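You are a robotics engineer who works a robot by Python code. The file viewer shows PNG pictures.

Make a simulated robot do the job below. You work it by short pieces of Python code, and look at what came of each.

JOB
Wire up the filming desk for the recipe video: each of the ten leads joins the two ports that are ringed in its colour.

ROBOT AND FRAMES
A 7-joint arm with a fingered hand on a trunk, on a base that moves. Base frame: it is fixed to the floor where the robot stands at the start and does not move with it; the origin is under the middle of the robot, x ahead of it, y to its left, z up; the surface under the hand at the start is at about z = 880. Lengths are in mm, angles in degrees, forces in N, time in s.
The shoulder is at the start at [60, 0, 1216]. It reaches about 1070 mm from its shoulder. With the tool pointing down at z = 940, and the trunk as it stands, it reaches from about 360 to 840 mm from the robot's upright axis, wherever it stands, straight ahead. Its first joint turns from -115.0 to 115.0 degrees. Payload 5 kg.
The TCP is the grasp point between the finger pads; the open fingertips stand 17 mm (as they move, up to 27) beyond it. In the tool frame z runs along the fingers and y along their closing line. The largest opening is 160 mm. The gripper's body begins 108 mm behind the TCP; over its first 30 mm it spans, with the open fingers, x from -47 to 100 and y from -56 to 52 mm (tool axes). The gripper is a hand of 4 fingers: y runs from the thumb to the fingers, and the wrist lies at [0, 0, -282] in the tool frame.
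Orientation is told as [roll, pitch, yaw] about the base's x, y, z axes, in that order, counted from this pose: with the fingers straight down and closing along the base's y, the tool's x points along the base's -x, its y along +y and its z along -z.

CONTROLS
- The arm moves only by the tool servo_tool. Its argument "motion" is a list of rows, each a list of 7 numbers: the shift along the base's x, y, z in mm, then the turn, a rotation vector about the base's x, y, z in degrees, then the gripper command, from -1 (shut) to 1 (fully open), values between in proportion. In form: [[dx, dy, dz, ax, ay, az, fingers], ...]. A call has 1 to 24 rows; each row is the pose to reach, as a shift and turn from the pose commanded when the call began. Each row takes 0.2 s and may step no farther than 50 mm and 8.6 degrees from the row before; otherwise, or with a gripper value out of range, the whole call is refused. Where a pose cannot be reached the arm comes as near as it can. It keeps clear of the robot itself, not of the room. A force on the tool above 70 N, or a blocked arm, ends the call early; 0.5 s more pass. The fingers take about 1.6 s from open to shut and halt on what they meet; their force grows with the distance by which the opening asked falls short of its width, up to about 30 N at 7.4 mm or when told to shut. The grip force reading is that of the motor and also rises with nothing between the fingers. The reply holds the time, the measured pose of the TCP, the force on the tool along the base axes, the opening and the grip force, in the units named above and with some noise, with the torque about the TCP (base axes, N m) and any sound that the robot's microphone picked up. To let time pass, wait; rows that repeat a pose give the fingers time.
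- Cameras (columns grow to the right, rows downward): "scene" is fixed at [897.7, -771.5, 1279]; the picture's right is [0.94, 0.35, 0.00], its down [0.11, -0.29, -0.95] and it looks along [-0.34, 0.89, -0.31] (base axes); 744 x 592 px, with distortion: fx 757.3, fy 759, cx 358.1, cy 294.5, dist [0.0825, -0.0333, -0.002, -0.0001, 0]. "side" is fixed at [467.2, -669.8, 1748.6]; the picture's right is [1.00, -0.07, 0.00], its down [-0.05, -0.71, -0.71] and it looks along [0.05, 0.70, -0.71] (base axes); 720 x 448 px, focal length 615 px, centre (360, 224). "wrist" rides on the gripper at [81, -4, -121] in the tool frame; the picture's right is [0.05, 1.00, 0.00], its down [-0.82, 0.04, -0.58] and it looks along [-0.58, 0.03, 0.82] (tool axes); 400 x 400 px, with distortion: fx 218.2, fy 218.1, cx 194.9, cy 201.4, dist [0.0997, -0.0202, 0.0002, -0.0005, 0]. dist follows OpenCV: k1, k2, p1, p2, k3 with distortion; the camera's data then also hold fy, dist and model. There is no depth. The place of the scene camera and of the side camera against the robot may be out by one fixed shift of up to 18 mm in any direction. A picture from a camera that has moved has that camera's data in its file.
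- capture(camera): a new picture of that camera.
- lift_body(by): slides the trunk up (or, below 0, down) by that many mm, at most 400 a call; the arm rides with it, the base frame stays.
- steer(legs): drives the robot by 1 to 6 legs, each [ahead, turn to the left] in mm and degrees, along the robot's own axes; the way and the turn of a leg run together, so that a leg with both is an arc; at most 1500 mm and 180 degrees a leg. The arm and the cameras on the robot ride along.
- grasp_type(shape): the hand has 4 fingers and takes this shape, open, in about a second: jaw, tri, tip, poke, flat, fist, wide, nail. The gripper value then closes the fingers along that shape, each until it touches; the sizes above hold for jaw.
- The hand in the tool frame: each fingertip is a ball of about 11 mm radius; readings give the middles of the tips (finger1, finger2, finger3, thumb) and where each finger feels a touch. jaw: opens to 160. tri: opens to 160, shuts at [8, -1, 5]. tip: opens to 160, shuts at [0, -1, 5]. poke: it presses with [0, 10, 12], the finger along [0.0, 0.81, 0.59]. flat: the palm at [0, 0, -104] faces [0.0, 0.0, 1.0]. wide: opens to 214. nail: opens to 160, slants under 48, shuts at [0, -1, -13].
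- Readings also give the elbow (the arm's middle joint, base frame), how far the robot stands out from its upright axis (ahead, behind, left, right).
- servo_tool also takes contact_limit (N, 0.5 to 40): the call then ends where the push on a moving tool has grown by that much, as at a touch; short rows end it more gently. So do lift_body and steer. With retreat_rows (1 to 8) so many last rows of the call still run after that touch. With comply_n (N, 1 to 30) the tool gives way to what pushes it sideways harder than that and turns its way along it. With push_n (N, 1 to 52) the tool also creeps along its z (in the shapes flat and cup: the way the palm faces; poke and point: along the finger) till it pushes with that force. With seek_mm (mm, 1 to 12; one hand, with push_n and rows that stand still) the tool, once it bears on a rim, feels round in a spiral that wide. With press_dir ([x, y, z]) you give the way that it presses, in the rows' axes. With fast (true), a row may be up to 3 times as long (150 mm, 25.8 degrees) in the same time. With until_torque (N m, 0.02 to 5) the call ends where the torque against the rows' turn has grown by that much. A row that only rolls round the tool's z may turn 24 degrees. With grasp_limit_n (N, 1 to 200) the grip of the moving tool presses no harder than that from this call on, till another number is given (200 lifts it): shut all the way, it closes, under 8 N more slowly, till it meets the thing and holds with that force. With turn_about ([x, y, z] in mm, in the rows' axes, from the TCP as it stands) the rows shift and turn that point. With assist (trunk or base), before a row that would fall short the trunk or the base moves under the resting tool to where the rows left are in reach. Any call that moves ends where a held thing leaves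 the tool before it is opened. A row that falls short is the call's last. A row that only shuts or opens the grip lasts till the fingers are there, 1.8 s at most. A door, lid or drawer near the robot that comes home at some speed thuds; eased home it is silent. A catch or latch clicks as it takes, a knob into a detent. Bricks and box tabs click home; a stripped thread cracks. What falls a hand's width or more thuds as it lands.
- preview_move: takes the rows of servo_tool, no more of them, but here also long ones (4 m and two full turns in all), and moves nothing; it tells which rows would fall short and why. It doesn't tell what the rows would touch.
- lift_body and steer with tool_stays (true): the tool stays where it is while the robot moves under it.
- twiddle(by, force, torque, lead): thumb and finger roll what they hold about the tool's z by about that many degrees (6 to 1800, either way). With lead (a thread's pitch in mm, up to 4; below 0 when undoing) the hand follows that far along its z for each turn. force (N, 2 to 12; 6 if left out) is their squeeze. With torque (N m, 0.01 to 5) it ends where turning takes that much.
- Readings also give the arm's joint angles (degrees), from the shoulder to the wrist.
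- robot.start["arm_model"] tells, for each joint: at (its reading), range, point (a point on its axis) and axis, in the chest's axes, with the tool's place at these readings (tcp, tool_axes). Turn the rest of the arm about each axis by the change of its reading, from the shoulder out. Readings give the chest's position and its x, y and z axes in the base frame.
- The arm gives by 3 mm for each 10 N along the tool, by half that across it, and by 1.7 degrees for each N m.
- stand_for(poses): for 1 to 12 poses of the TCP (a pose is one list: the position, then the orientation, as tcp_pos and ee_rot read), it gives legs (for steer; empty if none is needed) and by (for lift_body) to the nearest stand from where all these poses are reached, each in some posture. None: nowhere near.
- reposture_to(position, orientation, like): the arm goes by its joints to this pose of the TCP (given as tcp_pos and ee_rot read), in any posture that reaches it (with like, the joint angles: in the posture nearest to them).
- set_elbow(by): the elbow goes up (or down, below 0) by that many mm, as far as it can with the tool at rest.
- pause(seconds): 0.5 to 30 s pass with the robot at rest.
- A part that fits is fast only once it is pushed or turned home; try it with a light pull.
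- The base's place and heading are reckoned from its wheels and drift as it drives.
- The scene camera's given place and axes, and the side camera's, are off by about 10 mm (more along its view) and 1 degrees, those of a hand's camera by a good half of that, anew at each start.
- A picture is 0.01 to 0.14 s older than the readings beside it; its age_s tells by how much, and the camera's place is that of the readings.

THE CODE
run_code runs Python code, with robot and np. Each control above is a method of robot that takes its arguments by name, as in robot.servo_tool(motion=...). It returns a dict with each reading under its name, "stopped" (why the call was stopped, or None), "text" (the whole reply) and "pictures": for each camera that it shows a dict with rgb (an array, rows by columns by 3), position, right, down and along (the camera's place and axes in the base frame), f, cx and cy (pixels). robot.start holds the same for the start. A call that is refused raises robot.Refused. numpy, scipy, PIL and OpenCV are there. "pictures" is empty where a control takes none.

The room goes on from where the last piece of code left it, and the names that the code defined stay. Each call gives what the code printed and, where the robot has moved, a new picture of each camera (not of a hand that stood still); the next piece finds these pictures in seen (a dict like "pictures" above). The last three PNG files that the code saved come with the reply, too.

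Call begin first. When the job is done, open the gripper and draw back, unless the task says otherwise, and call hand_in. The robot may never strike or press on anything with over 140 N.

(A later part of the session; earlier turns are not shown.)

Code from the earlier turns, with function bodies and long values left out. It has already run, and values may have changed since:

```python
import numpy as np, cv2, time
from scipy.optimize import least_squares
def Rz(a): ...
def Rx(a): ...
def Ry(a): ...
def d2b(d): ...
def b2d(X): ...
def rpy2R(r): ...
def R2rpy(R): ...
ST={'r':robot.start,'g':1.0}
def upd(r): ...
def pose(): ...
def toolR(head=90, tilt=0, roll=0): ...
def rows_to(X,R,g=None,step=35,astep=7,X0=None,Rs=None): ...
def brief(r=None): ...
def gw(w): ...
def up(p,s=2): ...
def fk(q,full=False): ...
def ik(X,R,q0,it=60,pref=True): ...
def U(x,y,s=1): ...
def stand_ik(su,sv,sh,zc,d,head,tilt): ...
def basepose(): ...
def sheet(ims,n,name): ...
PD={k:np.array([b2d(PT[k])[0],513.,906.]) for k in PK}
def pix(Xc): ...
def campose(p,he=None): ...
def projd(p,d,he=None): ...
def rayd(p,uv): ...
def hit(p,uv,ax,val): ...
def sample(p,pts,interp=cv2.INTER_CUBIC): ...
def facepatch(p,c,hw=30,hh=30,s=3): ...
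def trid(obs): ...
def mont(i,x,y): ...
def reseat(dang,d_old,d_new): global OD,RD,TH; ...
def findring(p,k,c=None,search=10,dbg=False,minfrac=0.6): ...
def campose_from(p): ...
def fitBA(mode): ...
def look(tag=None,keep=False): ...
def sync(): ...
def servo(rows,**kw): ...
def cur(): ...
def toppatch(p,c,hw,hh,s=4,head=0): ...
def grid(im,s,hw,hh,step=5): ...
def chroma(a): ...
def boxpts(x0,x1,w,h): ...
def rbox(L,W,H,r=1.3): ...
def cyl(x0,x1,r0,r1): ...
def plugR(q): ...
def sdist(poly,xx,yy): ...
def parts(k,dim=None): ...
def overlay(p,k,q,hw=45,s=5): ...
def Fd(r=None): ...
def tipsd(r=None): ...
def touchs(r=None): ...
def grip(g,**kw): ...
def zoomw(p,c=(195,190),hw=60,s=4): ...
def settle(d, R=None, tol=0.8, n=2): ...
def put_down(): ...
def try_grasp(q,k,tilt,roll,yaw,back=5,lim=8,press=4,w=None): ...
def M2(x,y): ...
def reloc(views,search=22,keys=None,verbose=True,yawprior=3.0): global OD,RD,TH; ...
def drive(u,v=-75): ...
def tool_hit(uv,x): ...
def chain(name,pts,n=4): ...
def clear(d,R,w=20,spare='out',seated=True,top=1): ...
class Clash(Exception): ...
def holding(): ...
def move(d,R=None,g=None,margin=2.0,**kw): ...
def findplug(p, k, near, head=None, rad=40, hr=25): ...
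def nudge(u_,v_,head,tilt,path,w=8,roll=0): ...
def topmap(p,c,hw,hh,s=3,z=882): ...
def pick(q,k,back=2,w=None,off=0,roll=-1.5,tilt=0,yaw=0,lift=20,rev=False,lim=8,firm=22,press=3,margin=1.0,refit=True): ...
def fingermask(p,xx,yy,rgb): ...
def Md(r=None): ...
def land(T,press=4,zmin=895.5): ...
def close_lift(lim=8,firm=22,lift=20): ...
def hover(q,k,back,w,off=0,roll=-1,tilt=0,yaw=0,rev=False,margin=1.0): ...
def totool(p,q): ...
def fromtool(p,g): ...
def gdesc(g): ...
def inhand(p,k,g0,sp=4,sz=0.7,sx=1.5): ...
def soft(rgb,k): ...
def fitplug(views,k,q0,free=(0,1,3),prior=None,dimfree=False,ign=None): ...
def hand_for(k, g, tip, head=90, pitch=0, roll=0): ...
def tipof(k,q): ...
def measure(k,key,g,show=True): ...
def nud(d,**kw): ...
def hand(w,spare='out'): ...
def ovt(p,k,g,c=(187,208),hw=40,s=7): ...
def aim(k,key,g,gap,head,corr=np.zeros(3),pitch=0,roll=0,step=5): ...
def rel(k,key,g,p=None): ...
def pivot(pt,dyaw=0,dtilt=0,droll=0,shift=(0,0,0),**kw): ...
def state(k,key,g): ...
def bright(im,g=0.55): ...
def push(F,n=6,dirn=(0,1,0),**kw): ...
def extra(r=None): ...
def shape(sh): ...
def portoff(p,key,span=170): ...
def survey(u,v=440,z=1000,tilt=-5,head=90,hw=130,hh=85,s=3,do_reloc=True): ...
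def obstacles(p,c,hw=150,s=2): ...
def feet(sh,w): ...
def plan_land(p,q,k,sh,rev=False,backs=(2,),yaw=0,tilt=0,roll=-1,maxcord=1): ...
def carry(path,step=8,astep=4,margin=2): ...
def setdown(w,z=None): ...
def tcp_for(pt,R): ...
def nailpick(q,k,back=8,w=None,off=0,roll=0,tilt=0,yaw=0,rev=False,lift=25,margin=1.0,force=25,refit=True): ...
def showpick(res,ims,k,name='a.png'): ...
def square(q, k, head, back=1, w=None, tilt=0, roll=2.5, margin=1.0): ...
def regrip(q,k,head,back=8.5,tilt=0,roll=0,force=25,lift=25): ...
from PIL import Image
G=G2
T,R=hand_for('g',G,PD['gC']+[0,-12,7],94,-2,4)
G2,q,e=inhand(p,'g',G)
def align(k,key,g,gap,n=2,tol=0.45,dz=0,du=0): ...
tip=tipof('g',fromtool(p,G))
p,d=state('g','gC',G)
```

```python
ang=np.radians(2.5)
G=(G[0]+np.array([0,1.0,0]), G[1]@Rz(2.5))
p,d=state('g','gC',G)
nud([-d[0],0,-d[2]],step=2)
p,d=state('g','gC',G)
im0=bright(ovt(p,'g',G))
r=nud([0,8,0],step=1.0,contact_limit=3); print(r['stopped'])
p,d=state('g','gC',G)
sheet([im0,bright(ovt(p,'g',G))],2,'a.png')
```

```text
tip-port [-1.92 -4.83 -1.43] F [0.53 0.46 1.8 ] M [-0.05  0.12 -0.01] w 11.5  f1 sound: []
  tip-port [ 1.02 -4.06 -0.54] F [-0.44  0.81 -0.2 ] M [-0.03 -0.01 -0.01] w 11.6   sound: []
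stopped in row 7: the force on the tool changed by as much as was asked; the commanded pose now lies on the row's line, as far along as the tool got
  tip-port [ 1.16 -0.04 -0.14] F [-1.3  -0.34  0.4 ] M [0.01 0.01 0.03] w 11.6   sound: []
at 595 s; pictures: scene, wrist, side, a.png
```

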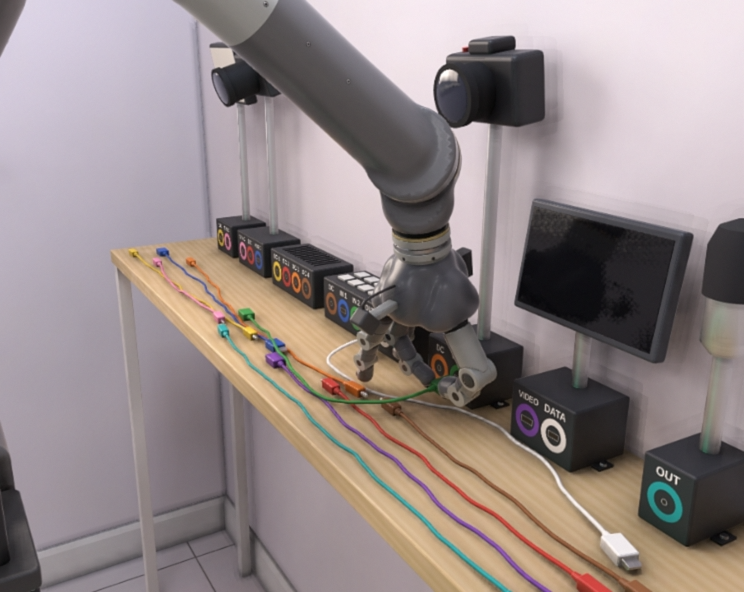

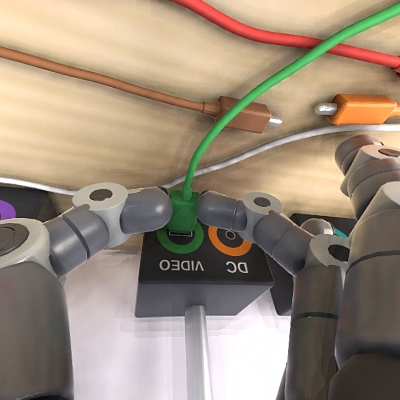

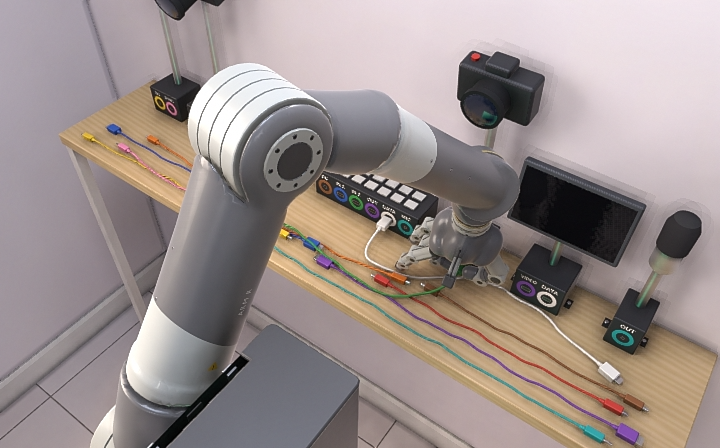

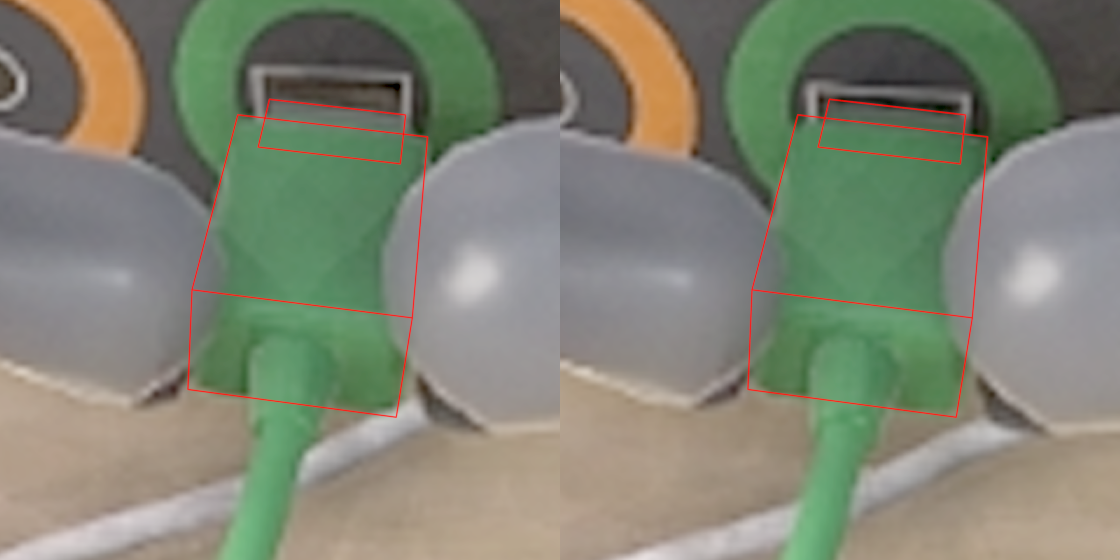

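```python
nud([0,-1,0],step=1); nud([-0.7,0,1.0],step=1)
p,d=state('g','gC',G)
im0=bright(ovt(p,'g',G))
r=nud([0,6,0],step=0.7,contact_limit=3); print(r['stopped'])
p,d=state('g','gC',G)
sheet([im0,bright(ovt(p,'g',G))],2,'a.png')
```

```text
tip-port [-0.39 -0.89  1.39] F [-0.55  0.32 -0.6 ] M [ 0.01 -0.01 -0.02] w 11.5   sound: []
stopped in row 8: the force on the tool changed by as much as was asked; the commanded pose now lies on the row's line, as far along as the tool got
  tip-port [-0.34  2.61  0.32] F [ 1.25 -1.43 -0.6 ] M [ 0.    0.   -0.07] w 11.0   sound: []
at 599 s; pictures: scene, wrist, side, a.png
```

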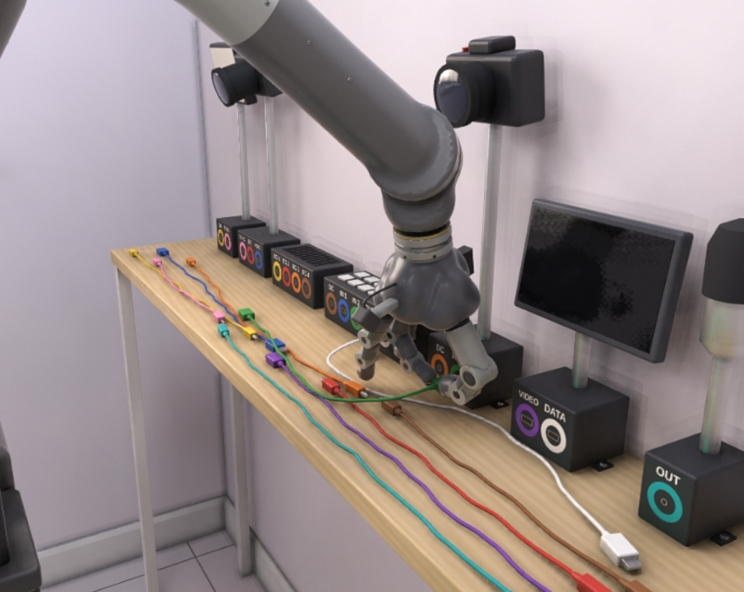

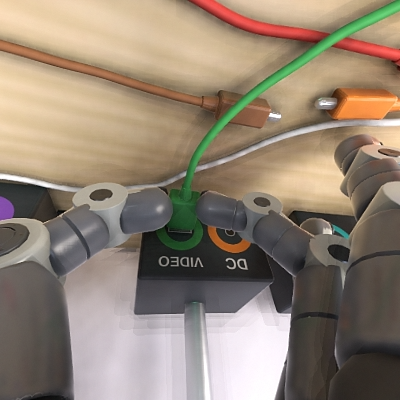

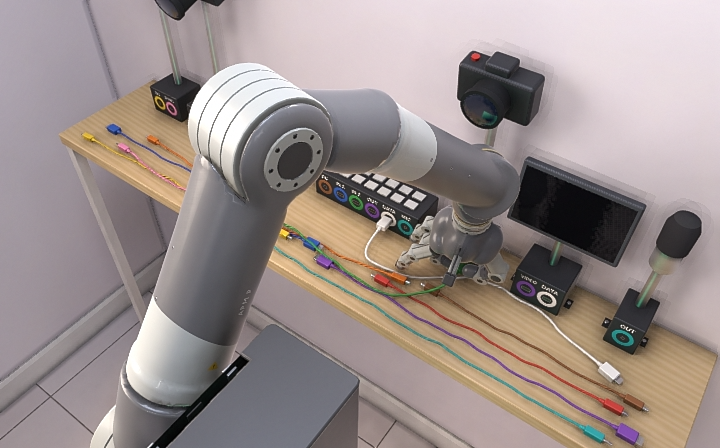

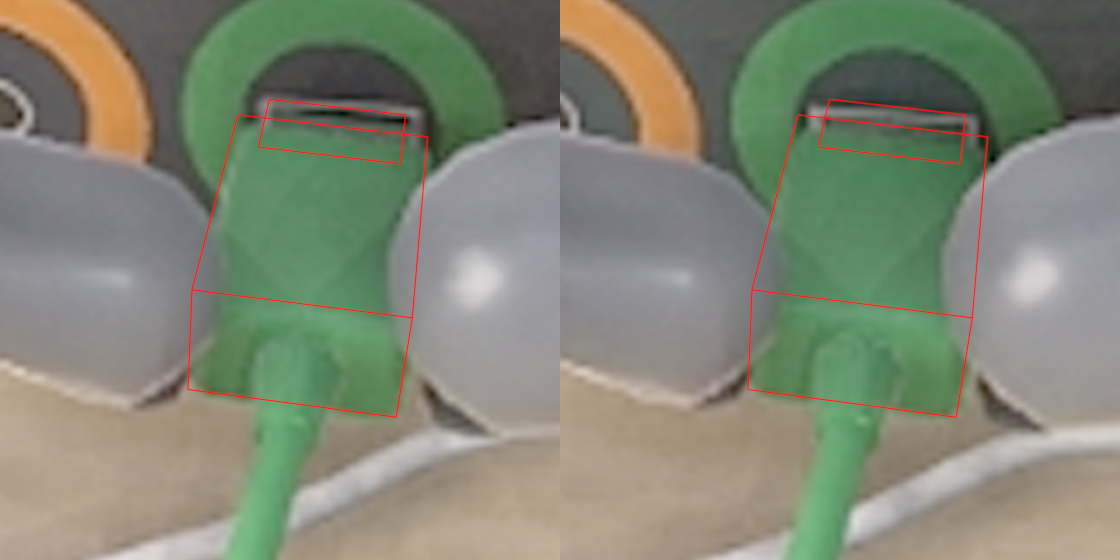

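```python
print(tipsd())
tip=tipof('g',fromtool(p,G))
pivot(tip-[0,20,0],dyaw=3.0,droll=-1.5); p,d=state('g','gC',G); print(tipsd())
push(7); p,d=state('g','gC',G); print(extra(),ST['r']['finger_force'])
im0=bright(ovt(p,'g',G))
sheet([im0,bright(zoomw(p,(187,208),80,3)).repeat(1,0)[:0] if 0 else cv2.resize(bright(zoomw(p,(187,208),80,3)),(560,560))],2,'a.png')
```

```text
[[400.22 439.89 900.84]
 [475.36 478.55 918.43]
 [391.78 496.88 915.36]
 [511.44 484.56 917.92]]
  tip-port [-2.12  1.27  0.61] F [0.81 0.44 0.5 ] M [ 0.04  0.02 -0.07] w 11.6   sound: []
[[407.48 437.29 897.07]
 [476.56 477.94 917.89]
 [394.63 493.79 911.94]
 [512.16 486.31 918.25]]
  tip-port [-1.6   3.16 -0.69] F [ 1.96 -6.51 -0.3 ] M [ 0.06  0.02 -0.05] w 11.0   sound: []
[] 25.1
at 601 s; pictures: scene, wrist, side, a.png
```

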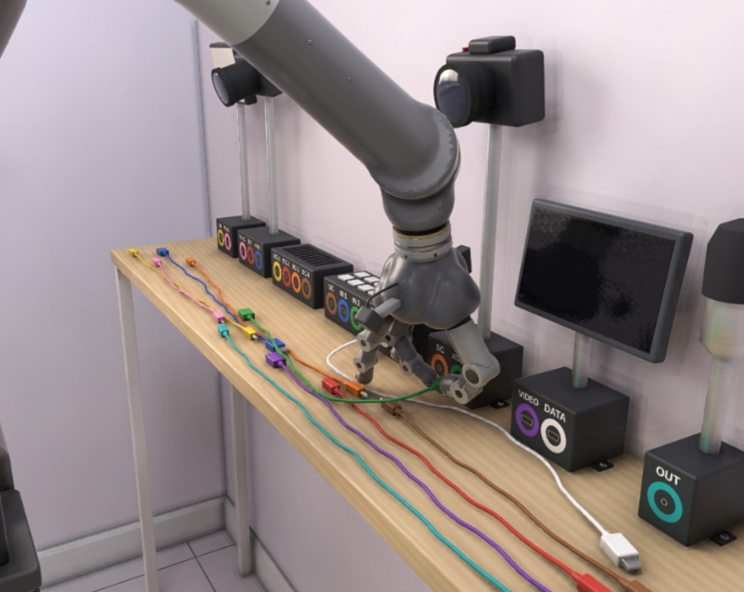

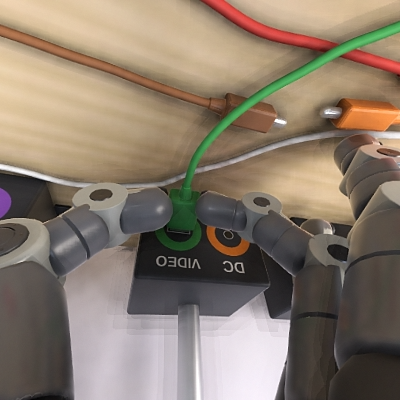

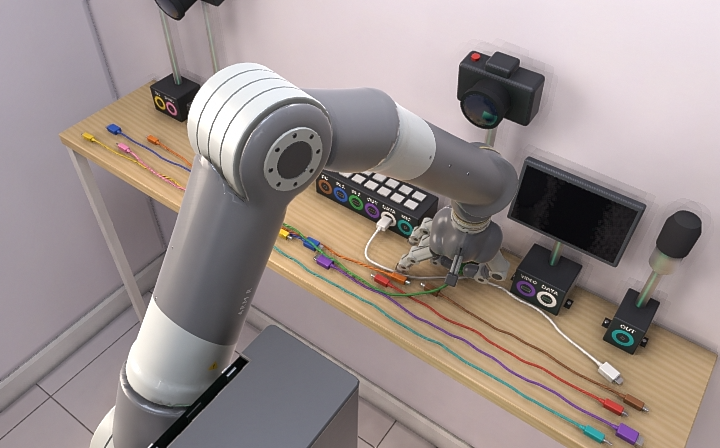

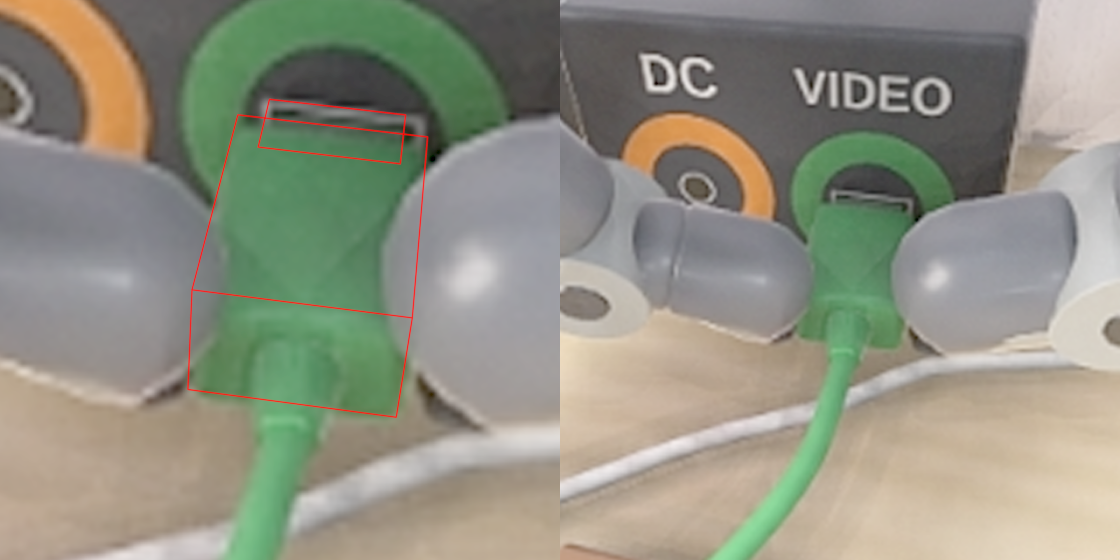

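```python
push(10,n=8); p,d=state('g','gC',G); print(extra(),ST['r']['finger_force'],tipsd()[2])
im0=bright(ovt(p,'g',G))
sheet([im0,cv2.resize(bright(zoomw(p,(187,208),80,3)),(560,560))],2,'a.png')
```

```text
tip-port [-1.53  3.42 -0.65] F [  3.59 -10.67   0.7 ] M [ 0.1  -0.01 -0.08] w 11.0   sound: []
[] 25.0 [392.72 492.75 911.13]
at 603 s; pictures: scene, wrist, side, a.png
```

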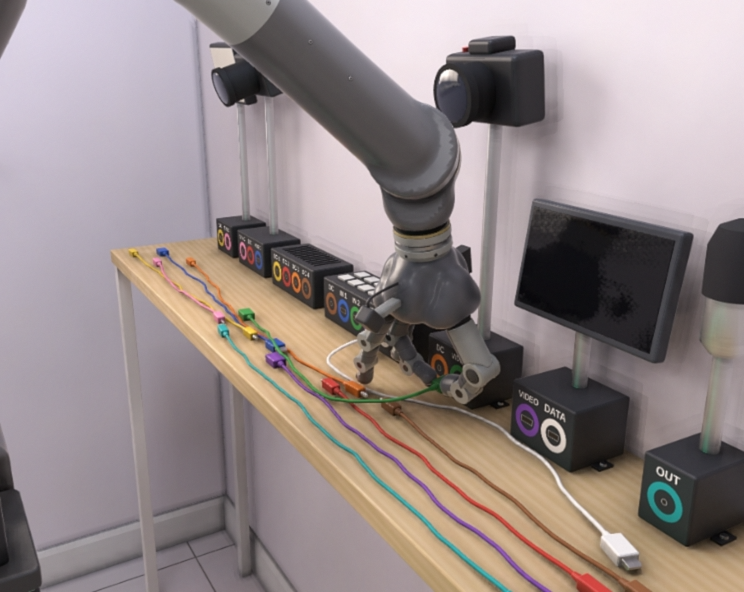

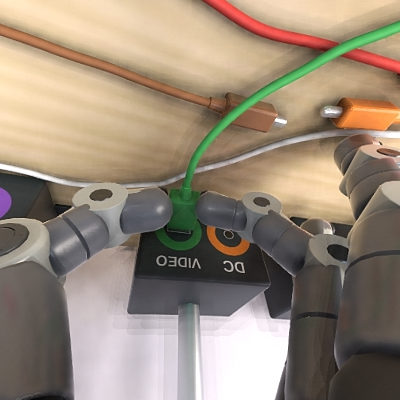

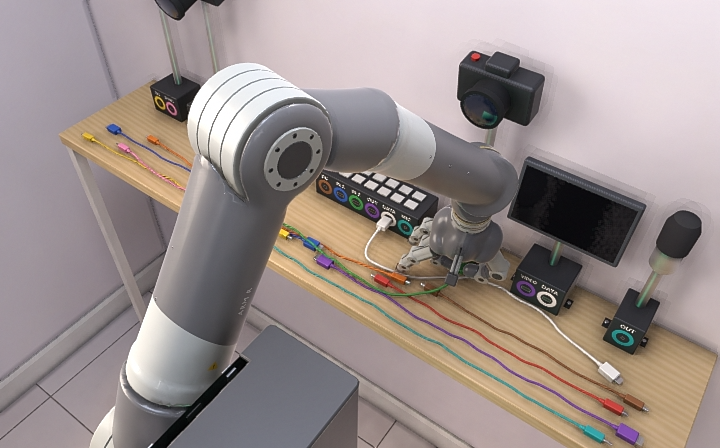

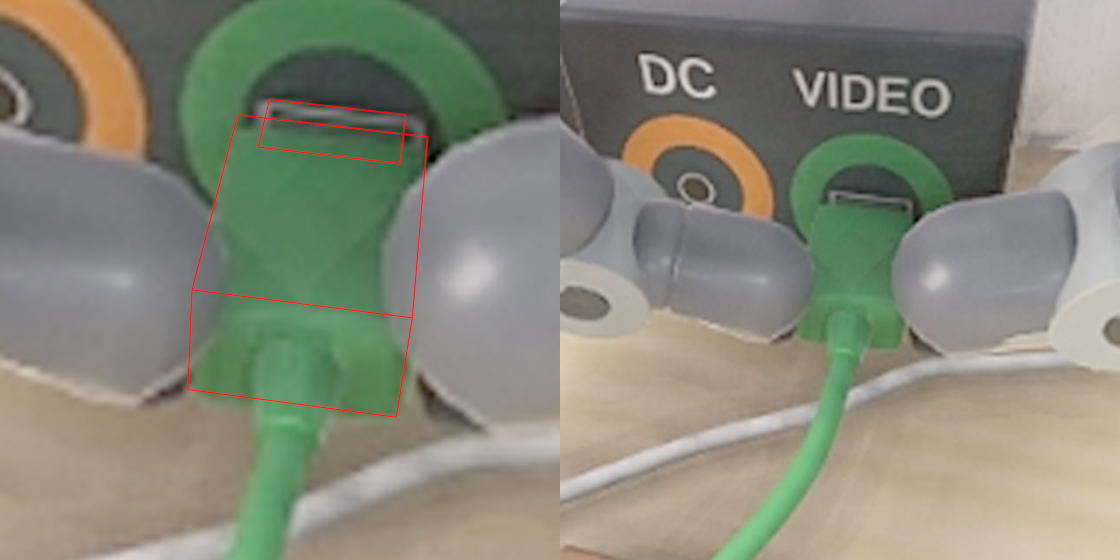

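```python
push(4,n=3); nud([0.9,0,0.2],step=1); p,d=state('g','gC',G)
push(14,n=8); p,d=state('g','gC',G); print(extra(),ST['r']['finger_force'],tipsd()[2])
im0=bright(ovt(p,'g',G))
sheet([im0,cv2.resize(bright(zoomw(p,(187,208),80,3)),(560,560))],2,'a.png')
```

```text
tip-port [-1.46  3.25 -0.34] F [ 1.94 -4.81  0.2 ] M [ 0.02  0.01 -0.07] w 10.9   sound: []
  tip-port [-0.29  4.23  0.49] F [  1.99 -12.33   2.8 ] M [ 0.11 -0.06 -0.07] w 11.1   sound: []
[] 24.8 [393.32 495.5  910.82]
at 606 s; pictures: scene, wrist, side, a.png
```

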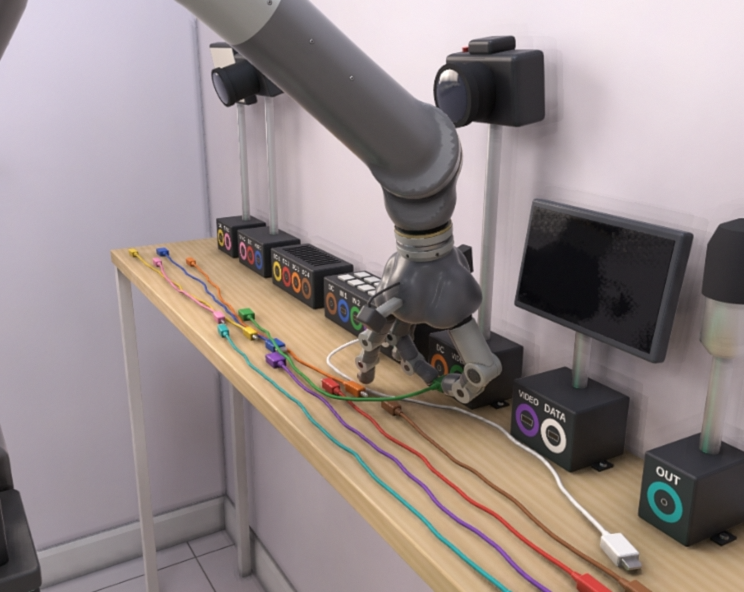

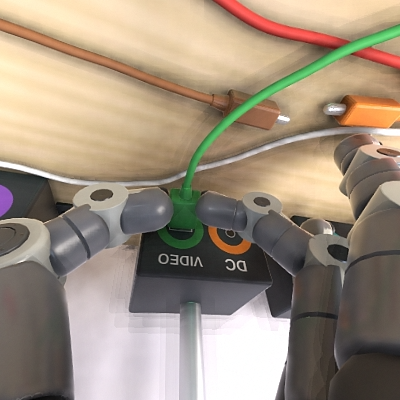

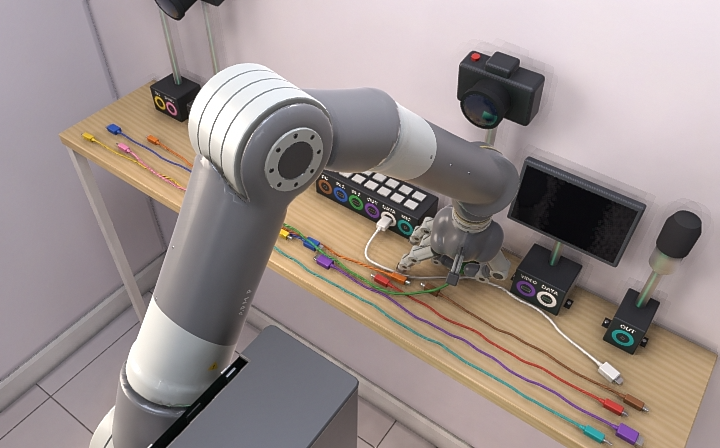

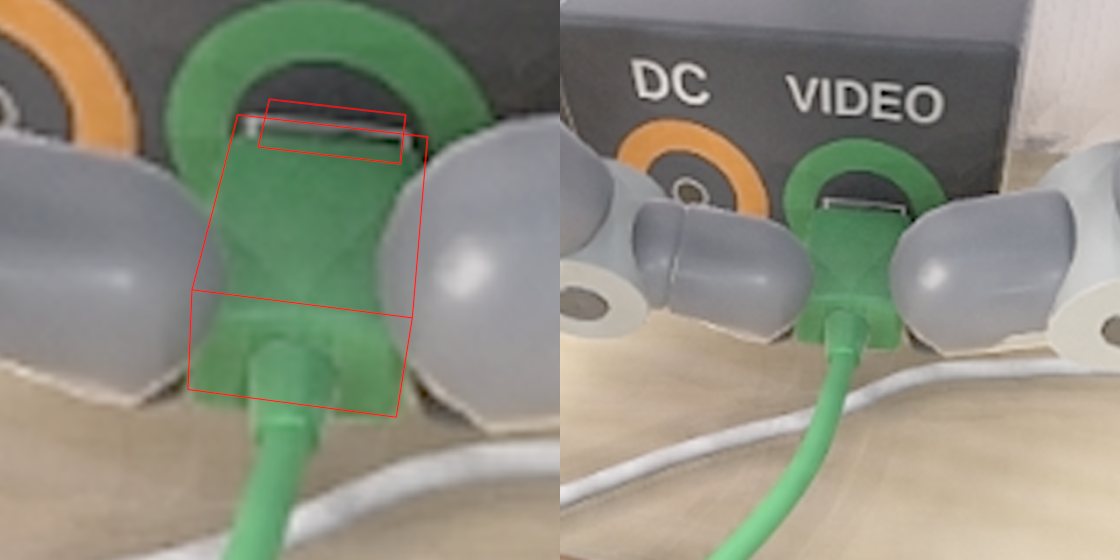

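```python
push(3,n=4)
def ringmask(key,off):
    c=PD[key]+off
    def ign(p,xx,yy,rgb):
        a=np.linspace(0,2*np.pi,40)
        def poly(r): return projd(p,np.stack([c[0]+r*np.cos(a),c[1]+0*a,c[2]+r*np.sin(a)],1))
        return fingermask(p,xx,yy,rgb)|((sdist(poly(16.5),xx,yy)<0.5)&(sdist(poly(9.5),xx,yy)>-0.3))
    return ign
p=look(); 
o=findring(p,'oC',search=5,minfrac=0.3); o2=findring(p,'gC',search=5,minfrac=0.3); print(o,o2)
print(portoff(p,'gC'))
Image.fromarray(np.hstack([bright(facepatch(p,PD['gC'],30,30,8))])).save('a.png')
Image.fromarray(bright(zoomw(p,(183,208),30,14))).save('b.png')
```

```text
None None
None
at 607 s; pictures: scene, wrist, side, a.png, b.png
```

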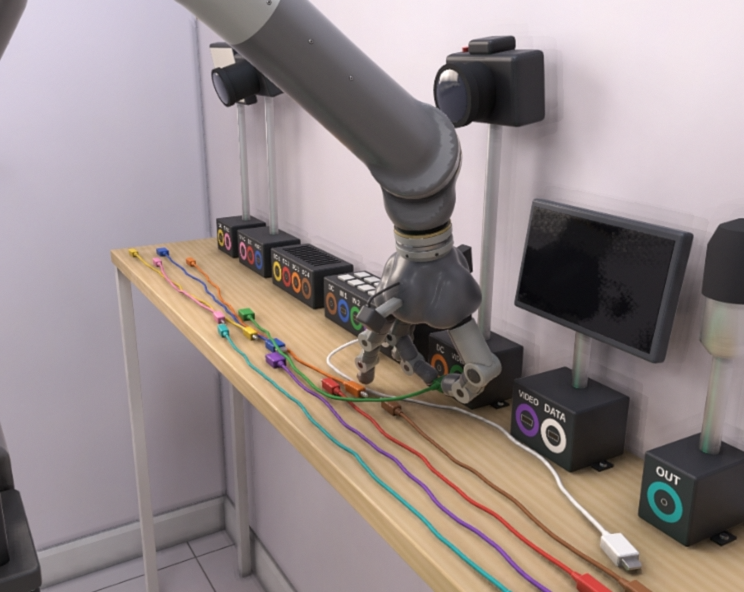

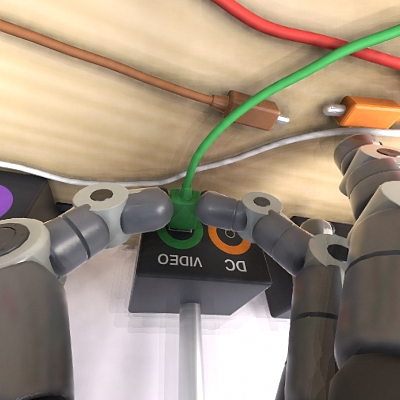

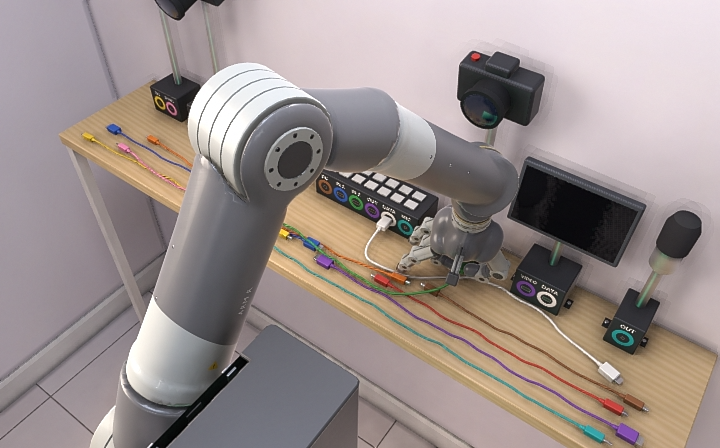

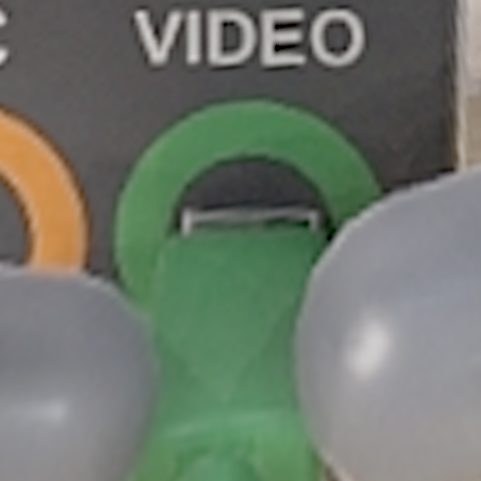

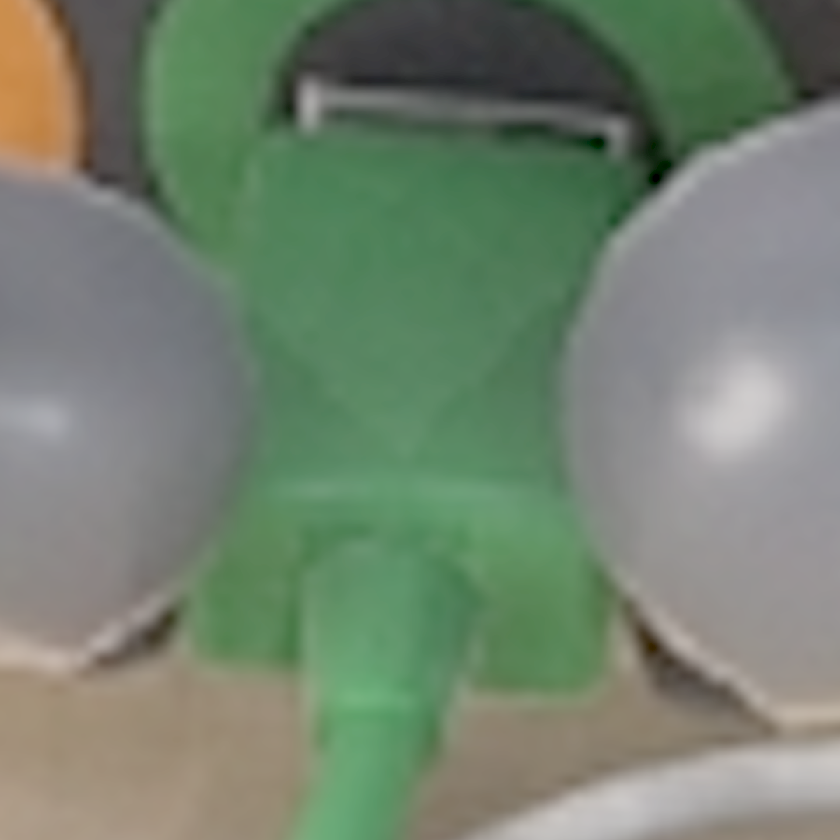

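```python
def px(x,y): return np.array([213-x/14,238-y/14])
port=hit(p,px(465,97),1,513.); print('port top edge',port-PD['gC'])
pc=PD['gC']+[port[0]-PD['gC'][0],0,0]
obs=[([13.8,0,5.4],px(445,145)),([-13.8,0,5.4],px(405,490)),([-13.8,9,-5.4],px(195,660)),([-13.8,-9,-5.4],px(600,695))]
def f(x):
    R=Rz(x[1])@Ry(-x[2])@Rx(x[3]); c=pc-R@[13.8+9-x[0],0,0]
    return np.concatenate([projd(p,(c+R@np.array(a))[None])[0]-b for a,b in obs])
s=least_squares(f,[3,90,0,0]); print(s.x,s.fun)
print(fromtool(p,G))
```

```text
port top edge [1.4  0.   3.85]
[ 2.33 98.04 -3.05  1.2 ] [-0.83  0.55  0.32  0.34  0.27 -0.43 -0.38 -0.3 ]
[493.05 494.15 910.96  97.41  -1.56   4.79]
at 607 s; pictures: none, as the robot has not moved
```

```python
tip=PD['gC']+[0.5,0,0]
pivot(tip,dyaw=-4.0,shift=(-0.8,0.3,-0.8),step=1,astep=1); p,d=state('g','gC',G); print(tipsd()[2])
push(8,n=6); p,d=state('g','gC',G); print(extra(),ST['r']['finger_force'],tipsd()[2])
Image.fromarray(bright(zoomw(p,(183,208),30,14))).save('b.png')
```

```text
tip-port [-0.21  4.49 -0.4 ] F [ 3.47 -7.33  2.8 ] M [ 0.12 -0.07  0.03] w 11.0   sound: []
[390.48 502.35 910.61]
  tip-port [-0.2   4.58 -0.55] F [ 4.14 -8.86  1.6 ] M [ 0.11 -0.05 -0.04] w 11.0   sound: []
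[] 24.6 [390.44 502.59 910.41]
at 609 s; pictures: scene, wrist, side, b.png
```

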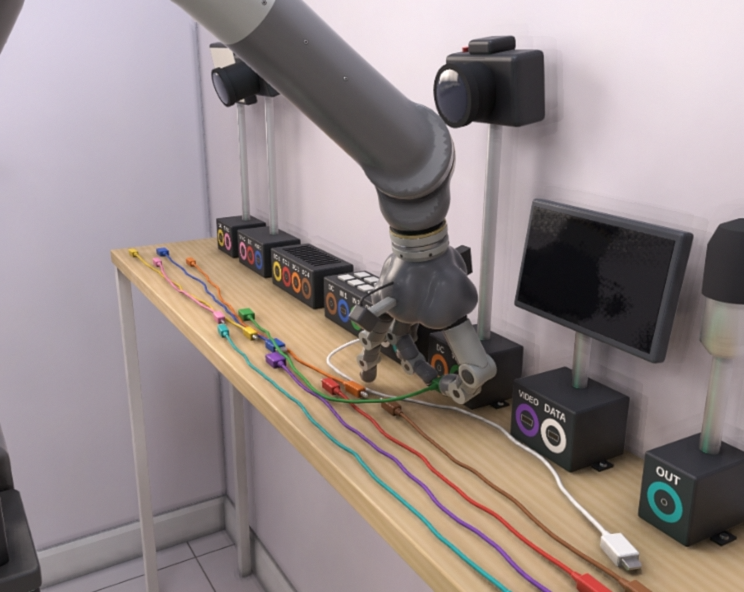

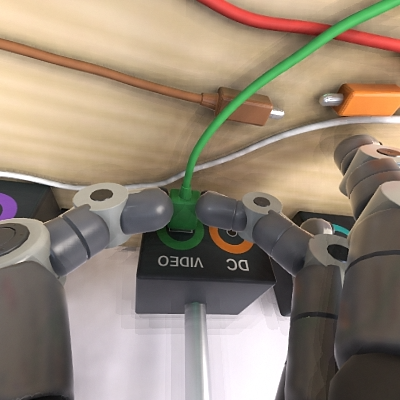

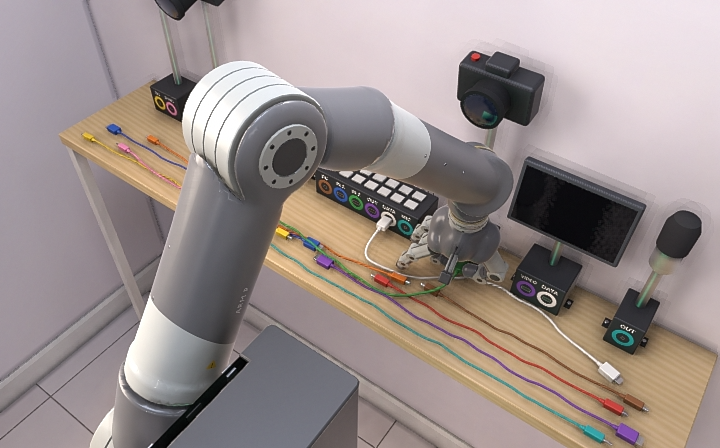

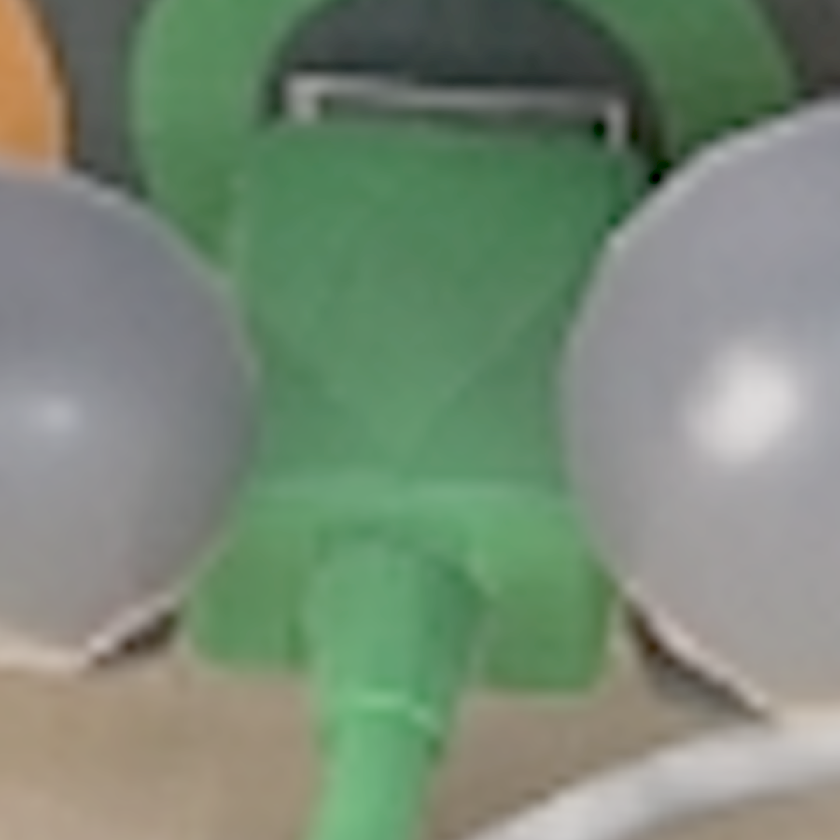

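```python
push(2,n=3); pivot(cur(),dyaw=1.5,shift=(1.2,0,0.3),step=1,astep=1); p,d=state('g','gC',G); print(tipsd()[2])
r=push(16,n=6,seek_mm=1.5); print(r['stopped'],extra()); p,d=state('g','gC',G); print(ST['r']['finger_force'],tipsd()[2])
Image.fromarray(bright(zoomw(p,(183,208),30,14))).save('b.png')
```

```text
tip-port [-0.73  4.28 -0.08] F [ 1.86 -1.83  2.3 ] M [ 0.07 -0.08 -0.06] w 10.7   sound: []
[391.53 498.8  911.51]
None ['the tool went since the first touch: [1.4, 0.5, 0.0]']
  tip-port [-0.61  6.95 -1.3 ] F [ 0.77 -8.49  1.8 ] M [ 0.1  -0.03 -0.05] w 11.3   sound: []
25.0 [392.14 500.66 910.  ]
at 627 s; pictures: scene, wrist, side, b.png
```

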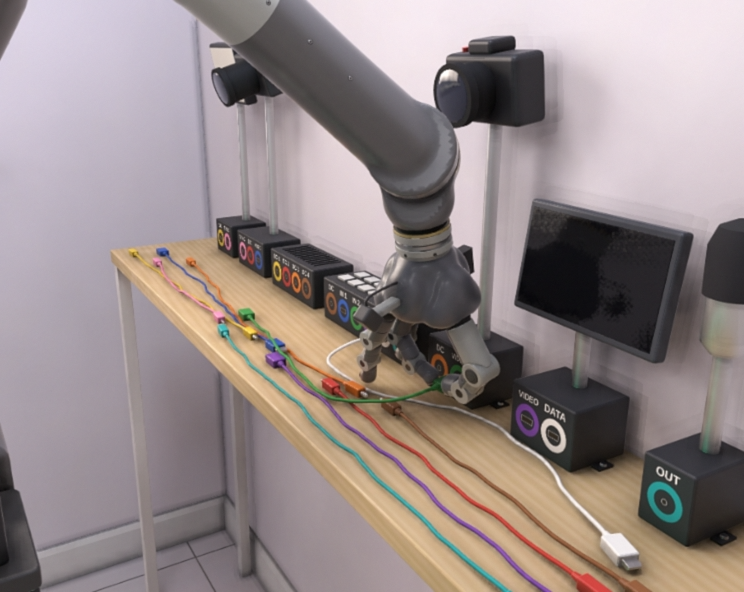

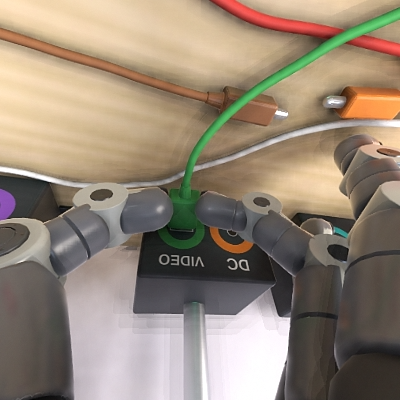

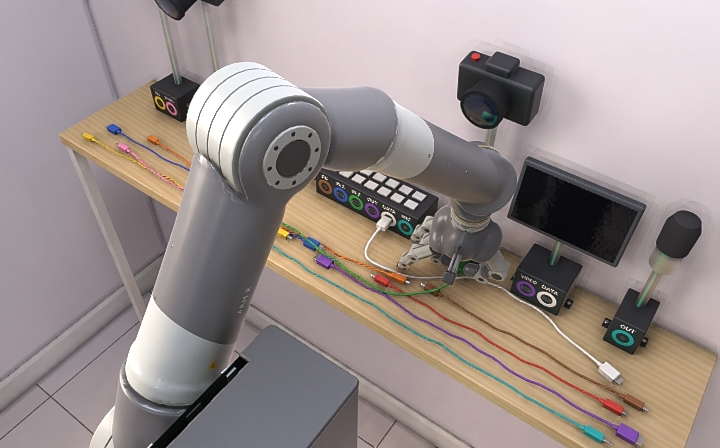

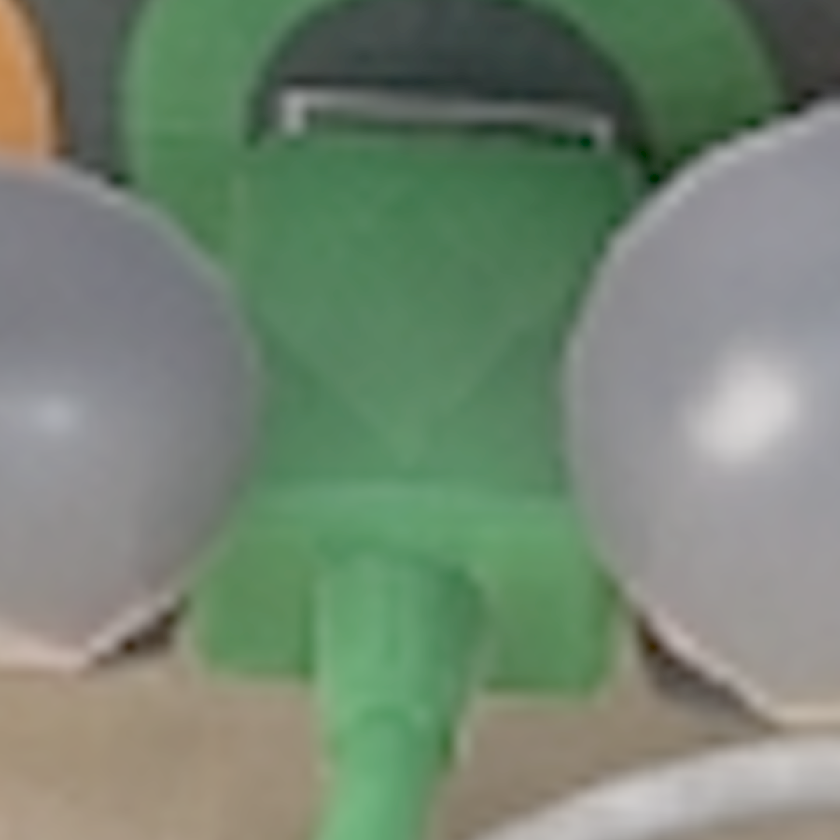

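```python
r=push(17,n=8); print(r['stopped'],extra()); p,d=state('g','gC',G); print(ST['r']['finger_force'],tipsd()[2])
Image.fromarray(bright(zoomw(p,(183,208),30,14))).save('b.png')
```

```text
None []
  tip-port [1.91 7.37 1.19] F [  0.73 -14.23   1.2 ] M [ 0.15 -0.07  0.  ] w 11.5   sound: []
24.9 [392.91 502.75 913.11]
at 629 s; pictures: scene, wrist, side, b.png
```

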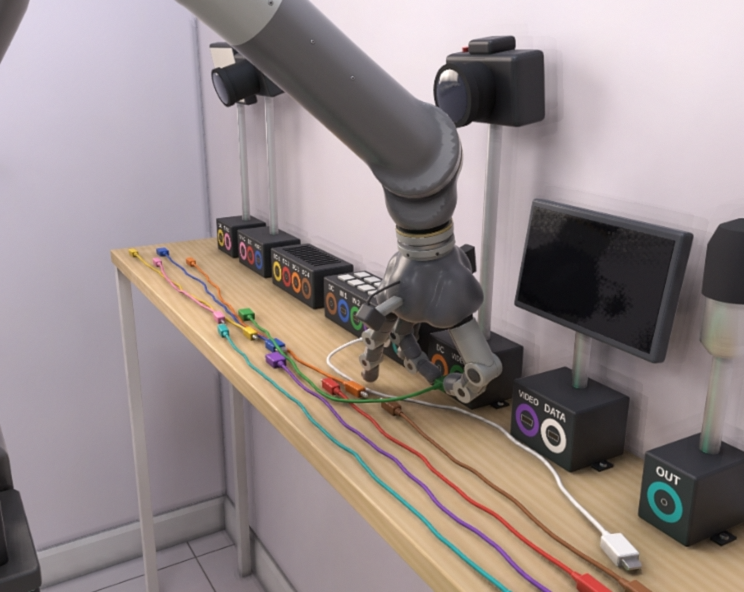

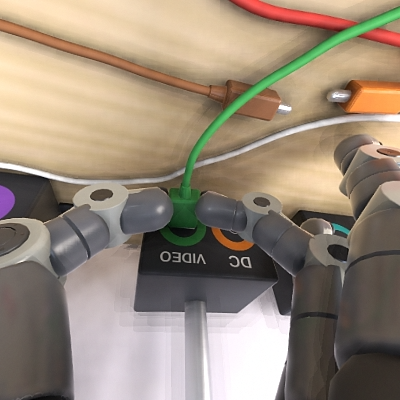

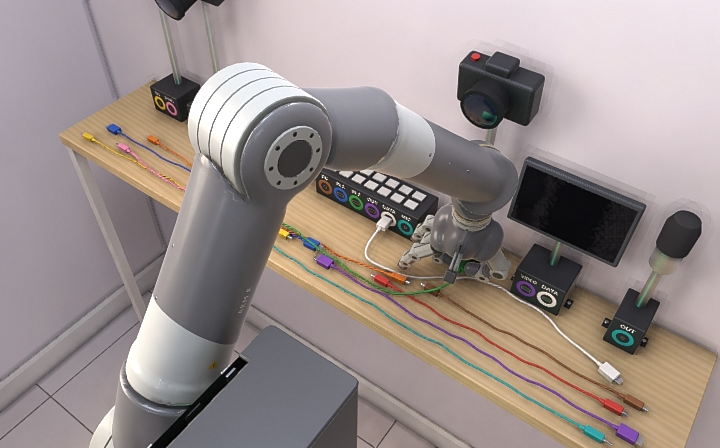

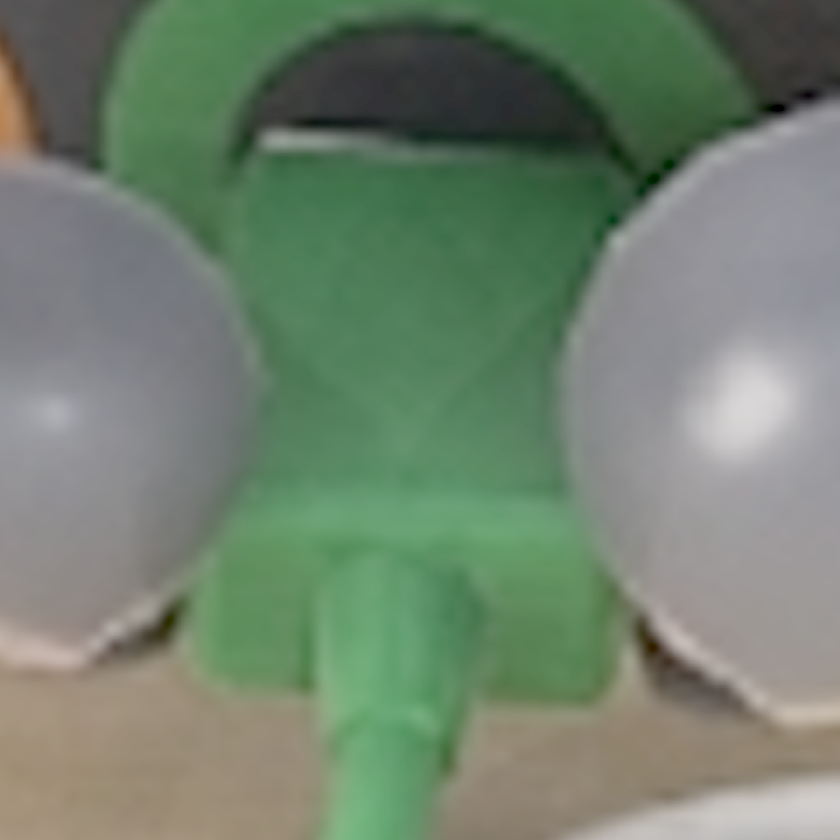

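```python
r=push(19,n=8); print(r['stopped'],extra()); p,d=state('g','gC',G); print(ST['r']['finger_force'],tipsd()[2])
Image.fromarray(bright(zoomw(p,(183,208),30,14))).save('b.png')
```

```text
None []
  tip-port [2.1  8.22 1.03] F [  2.62 -18.68   2.2 ] M [ 0.19 -0.09 -0.04] w 11.5   sound: []
24.8 [393.34 504.09 913.39]
at 631 s; pictures: scene, wrist, side, b.png
```

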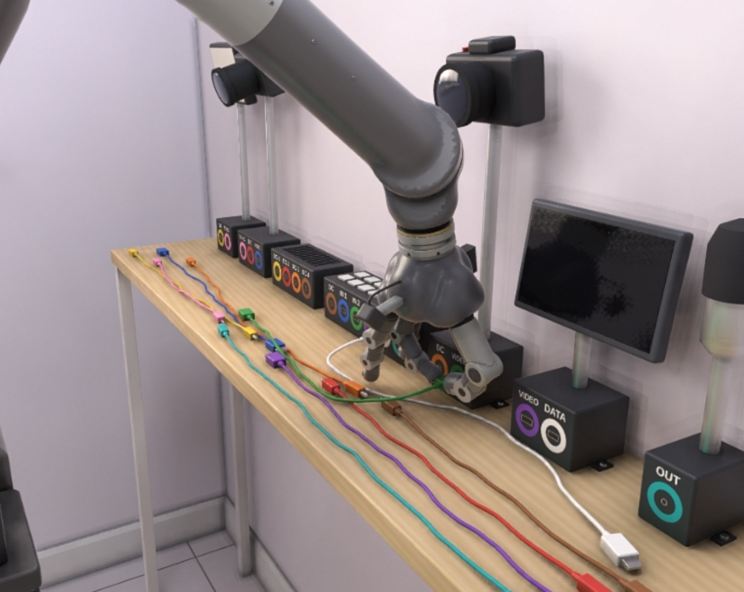

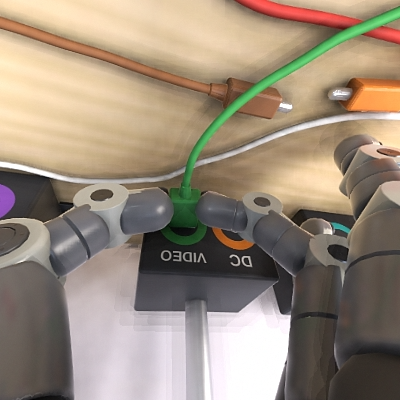

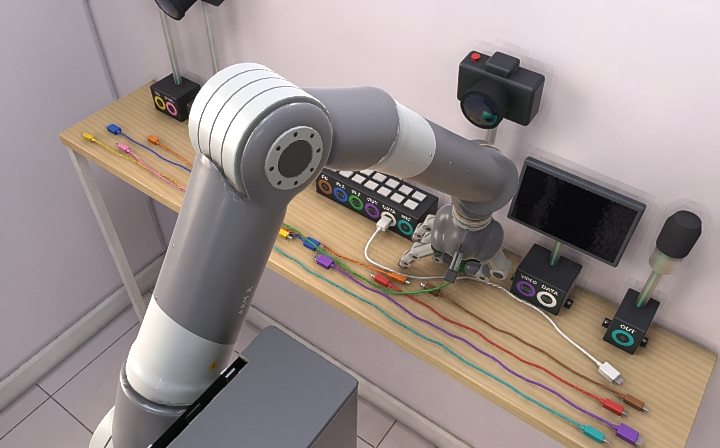

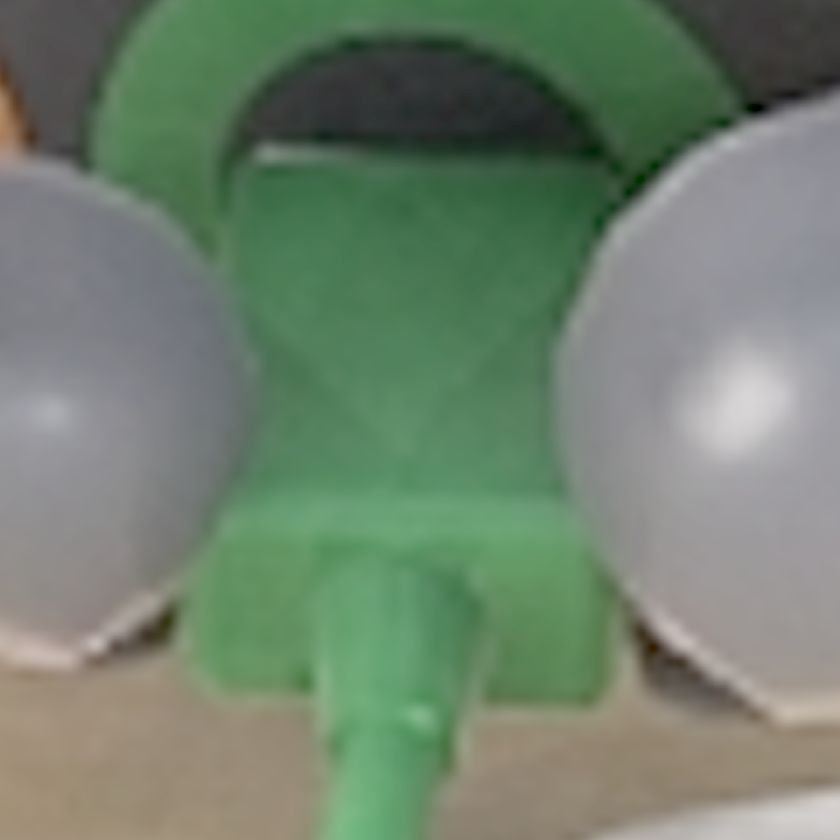

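```python
push(4,n=4); nud([0,0,-2],step=1); p,d=state('g','gC',G)
r=push(20,n=8); print(r['stopped'],extra()); p,d=state('g','gC',G); print(ST['r']['finger_force'],tipsd()[2],touchs())
Image.fromarray(bright(zoomw(p,(183,208),30,14))).save('b.png')
```

```text
tip-port [1.34 7.49 0.21] F [ 1.96 -7.58  3.8 ] M [ 0.15 -0.02 -0.06] w 11.6   sound: []
None []
  tip-port [2.   7.78 0.38] F [  3.13 -20.49   4.3 ] M [ 0.17 -0.04 -0.04] w 11.7   sound: []
25.9 [393.01 503.61 912.32] [None, [1.2, 8.3, -10.6], None, [-2.4, -11.2, -8.9]]
at 634 s; pictures: scene, wrist, side, b.png
```

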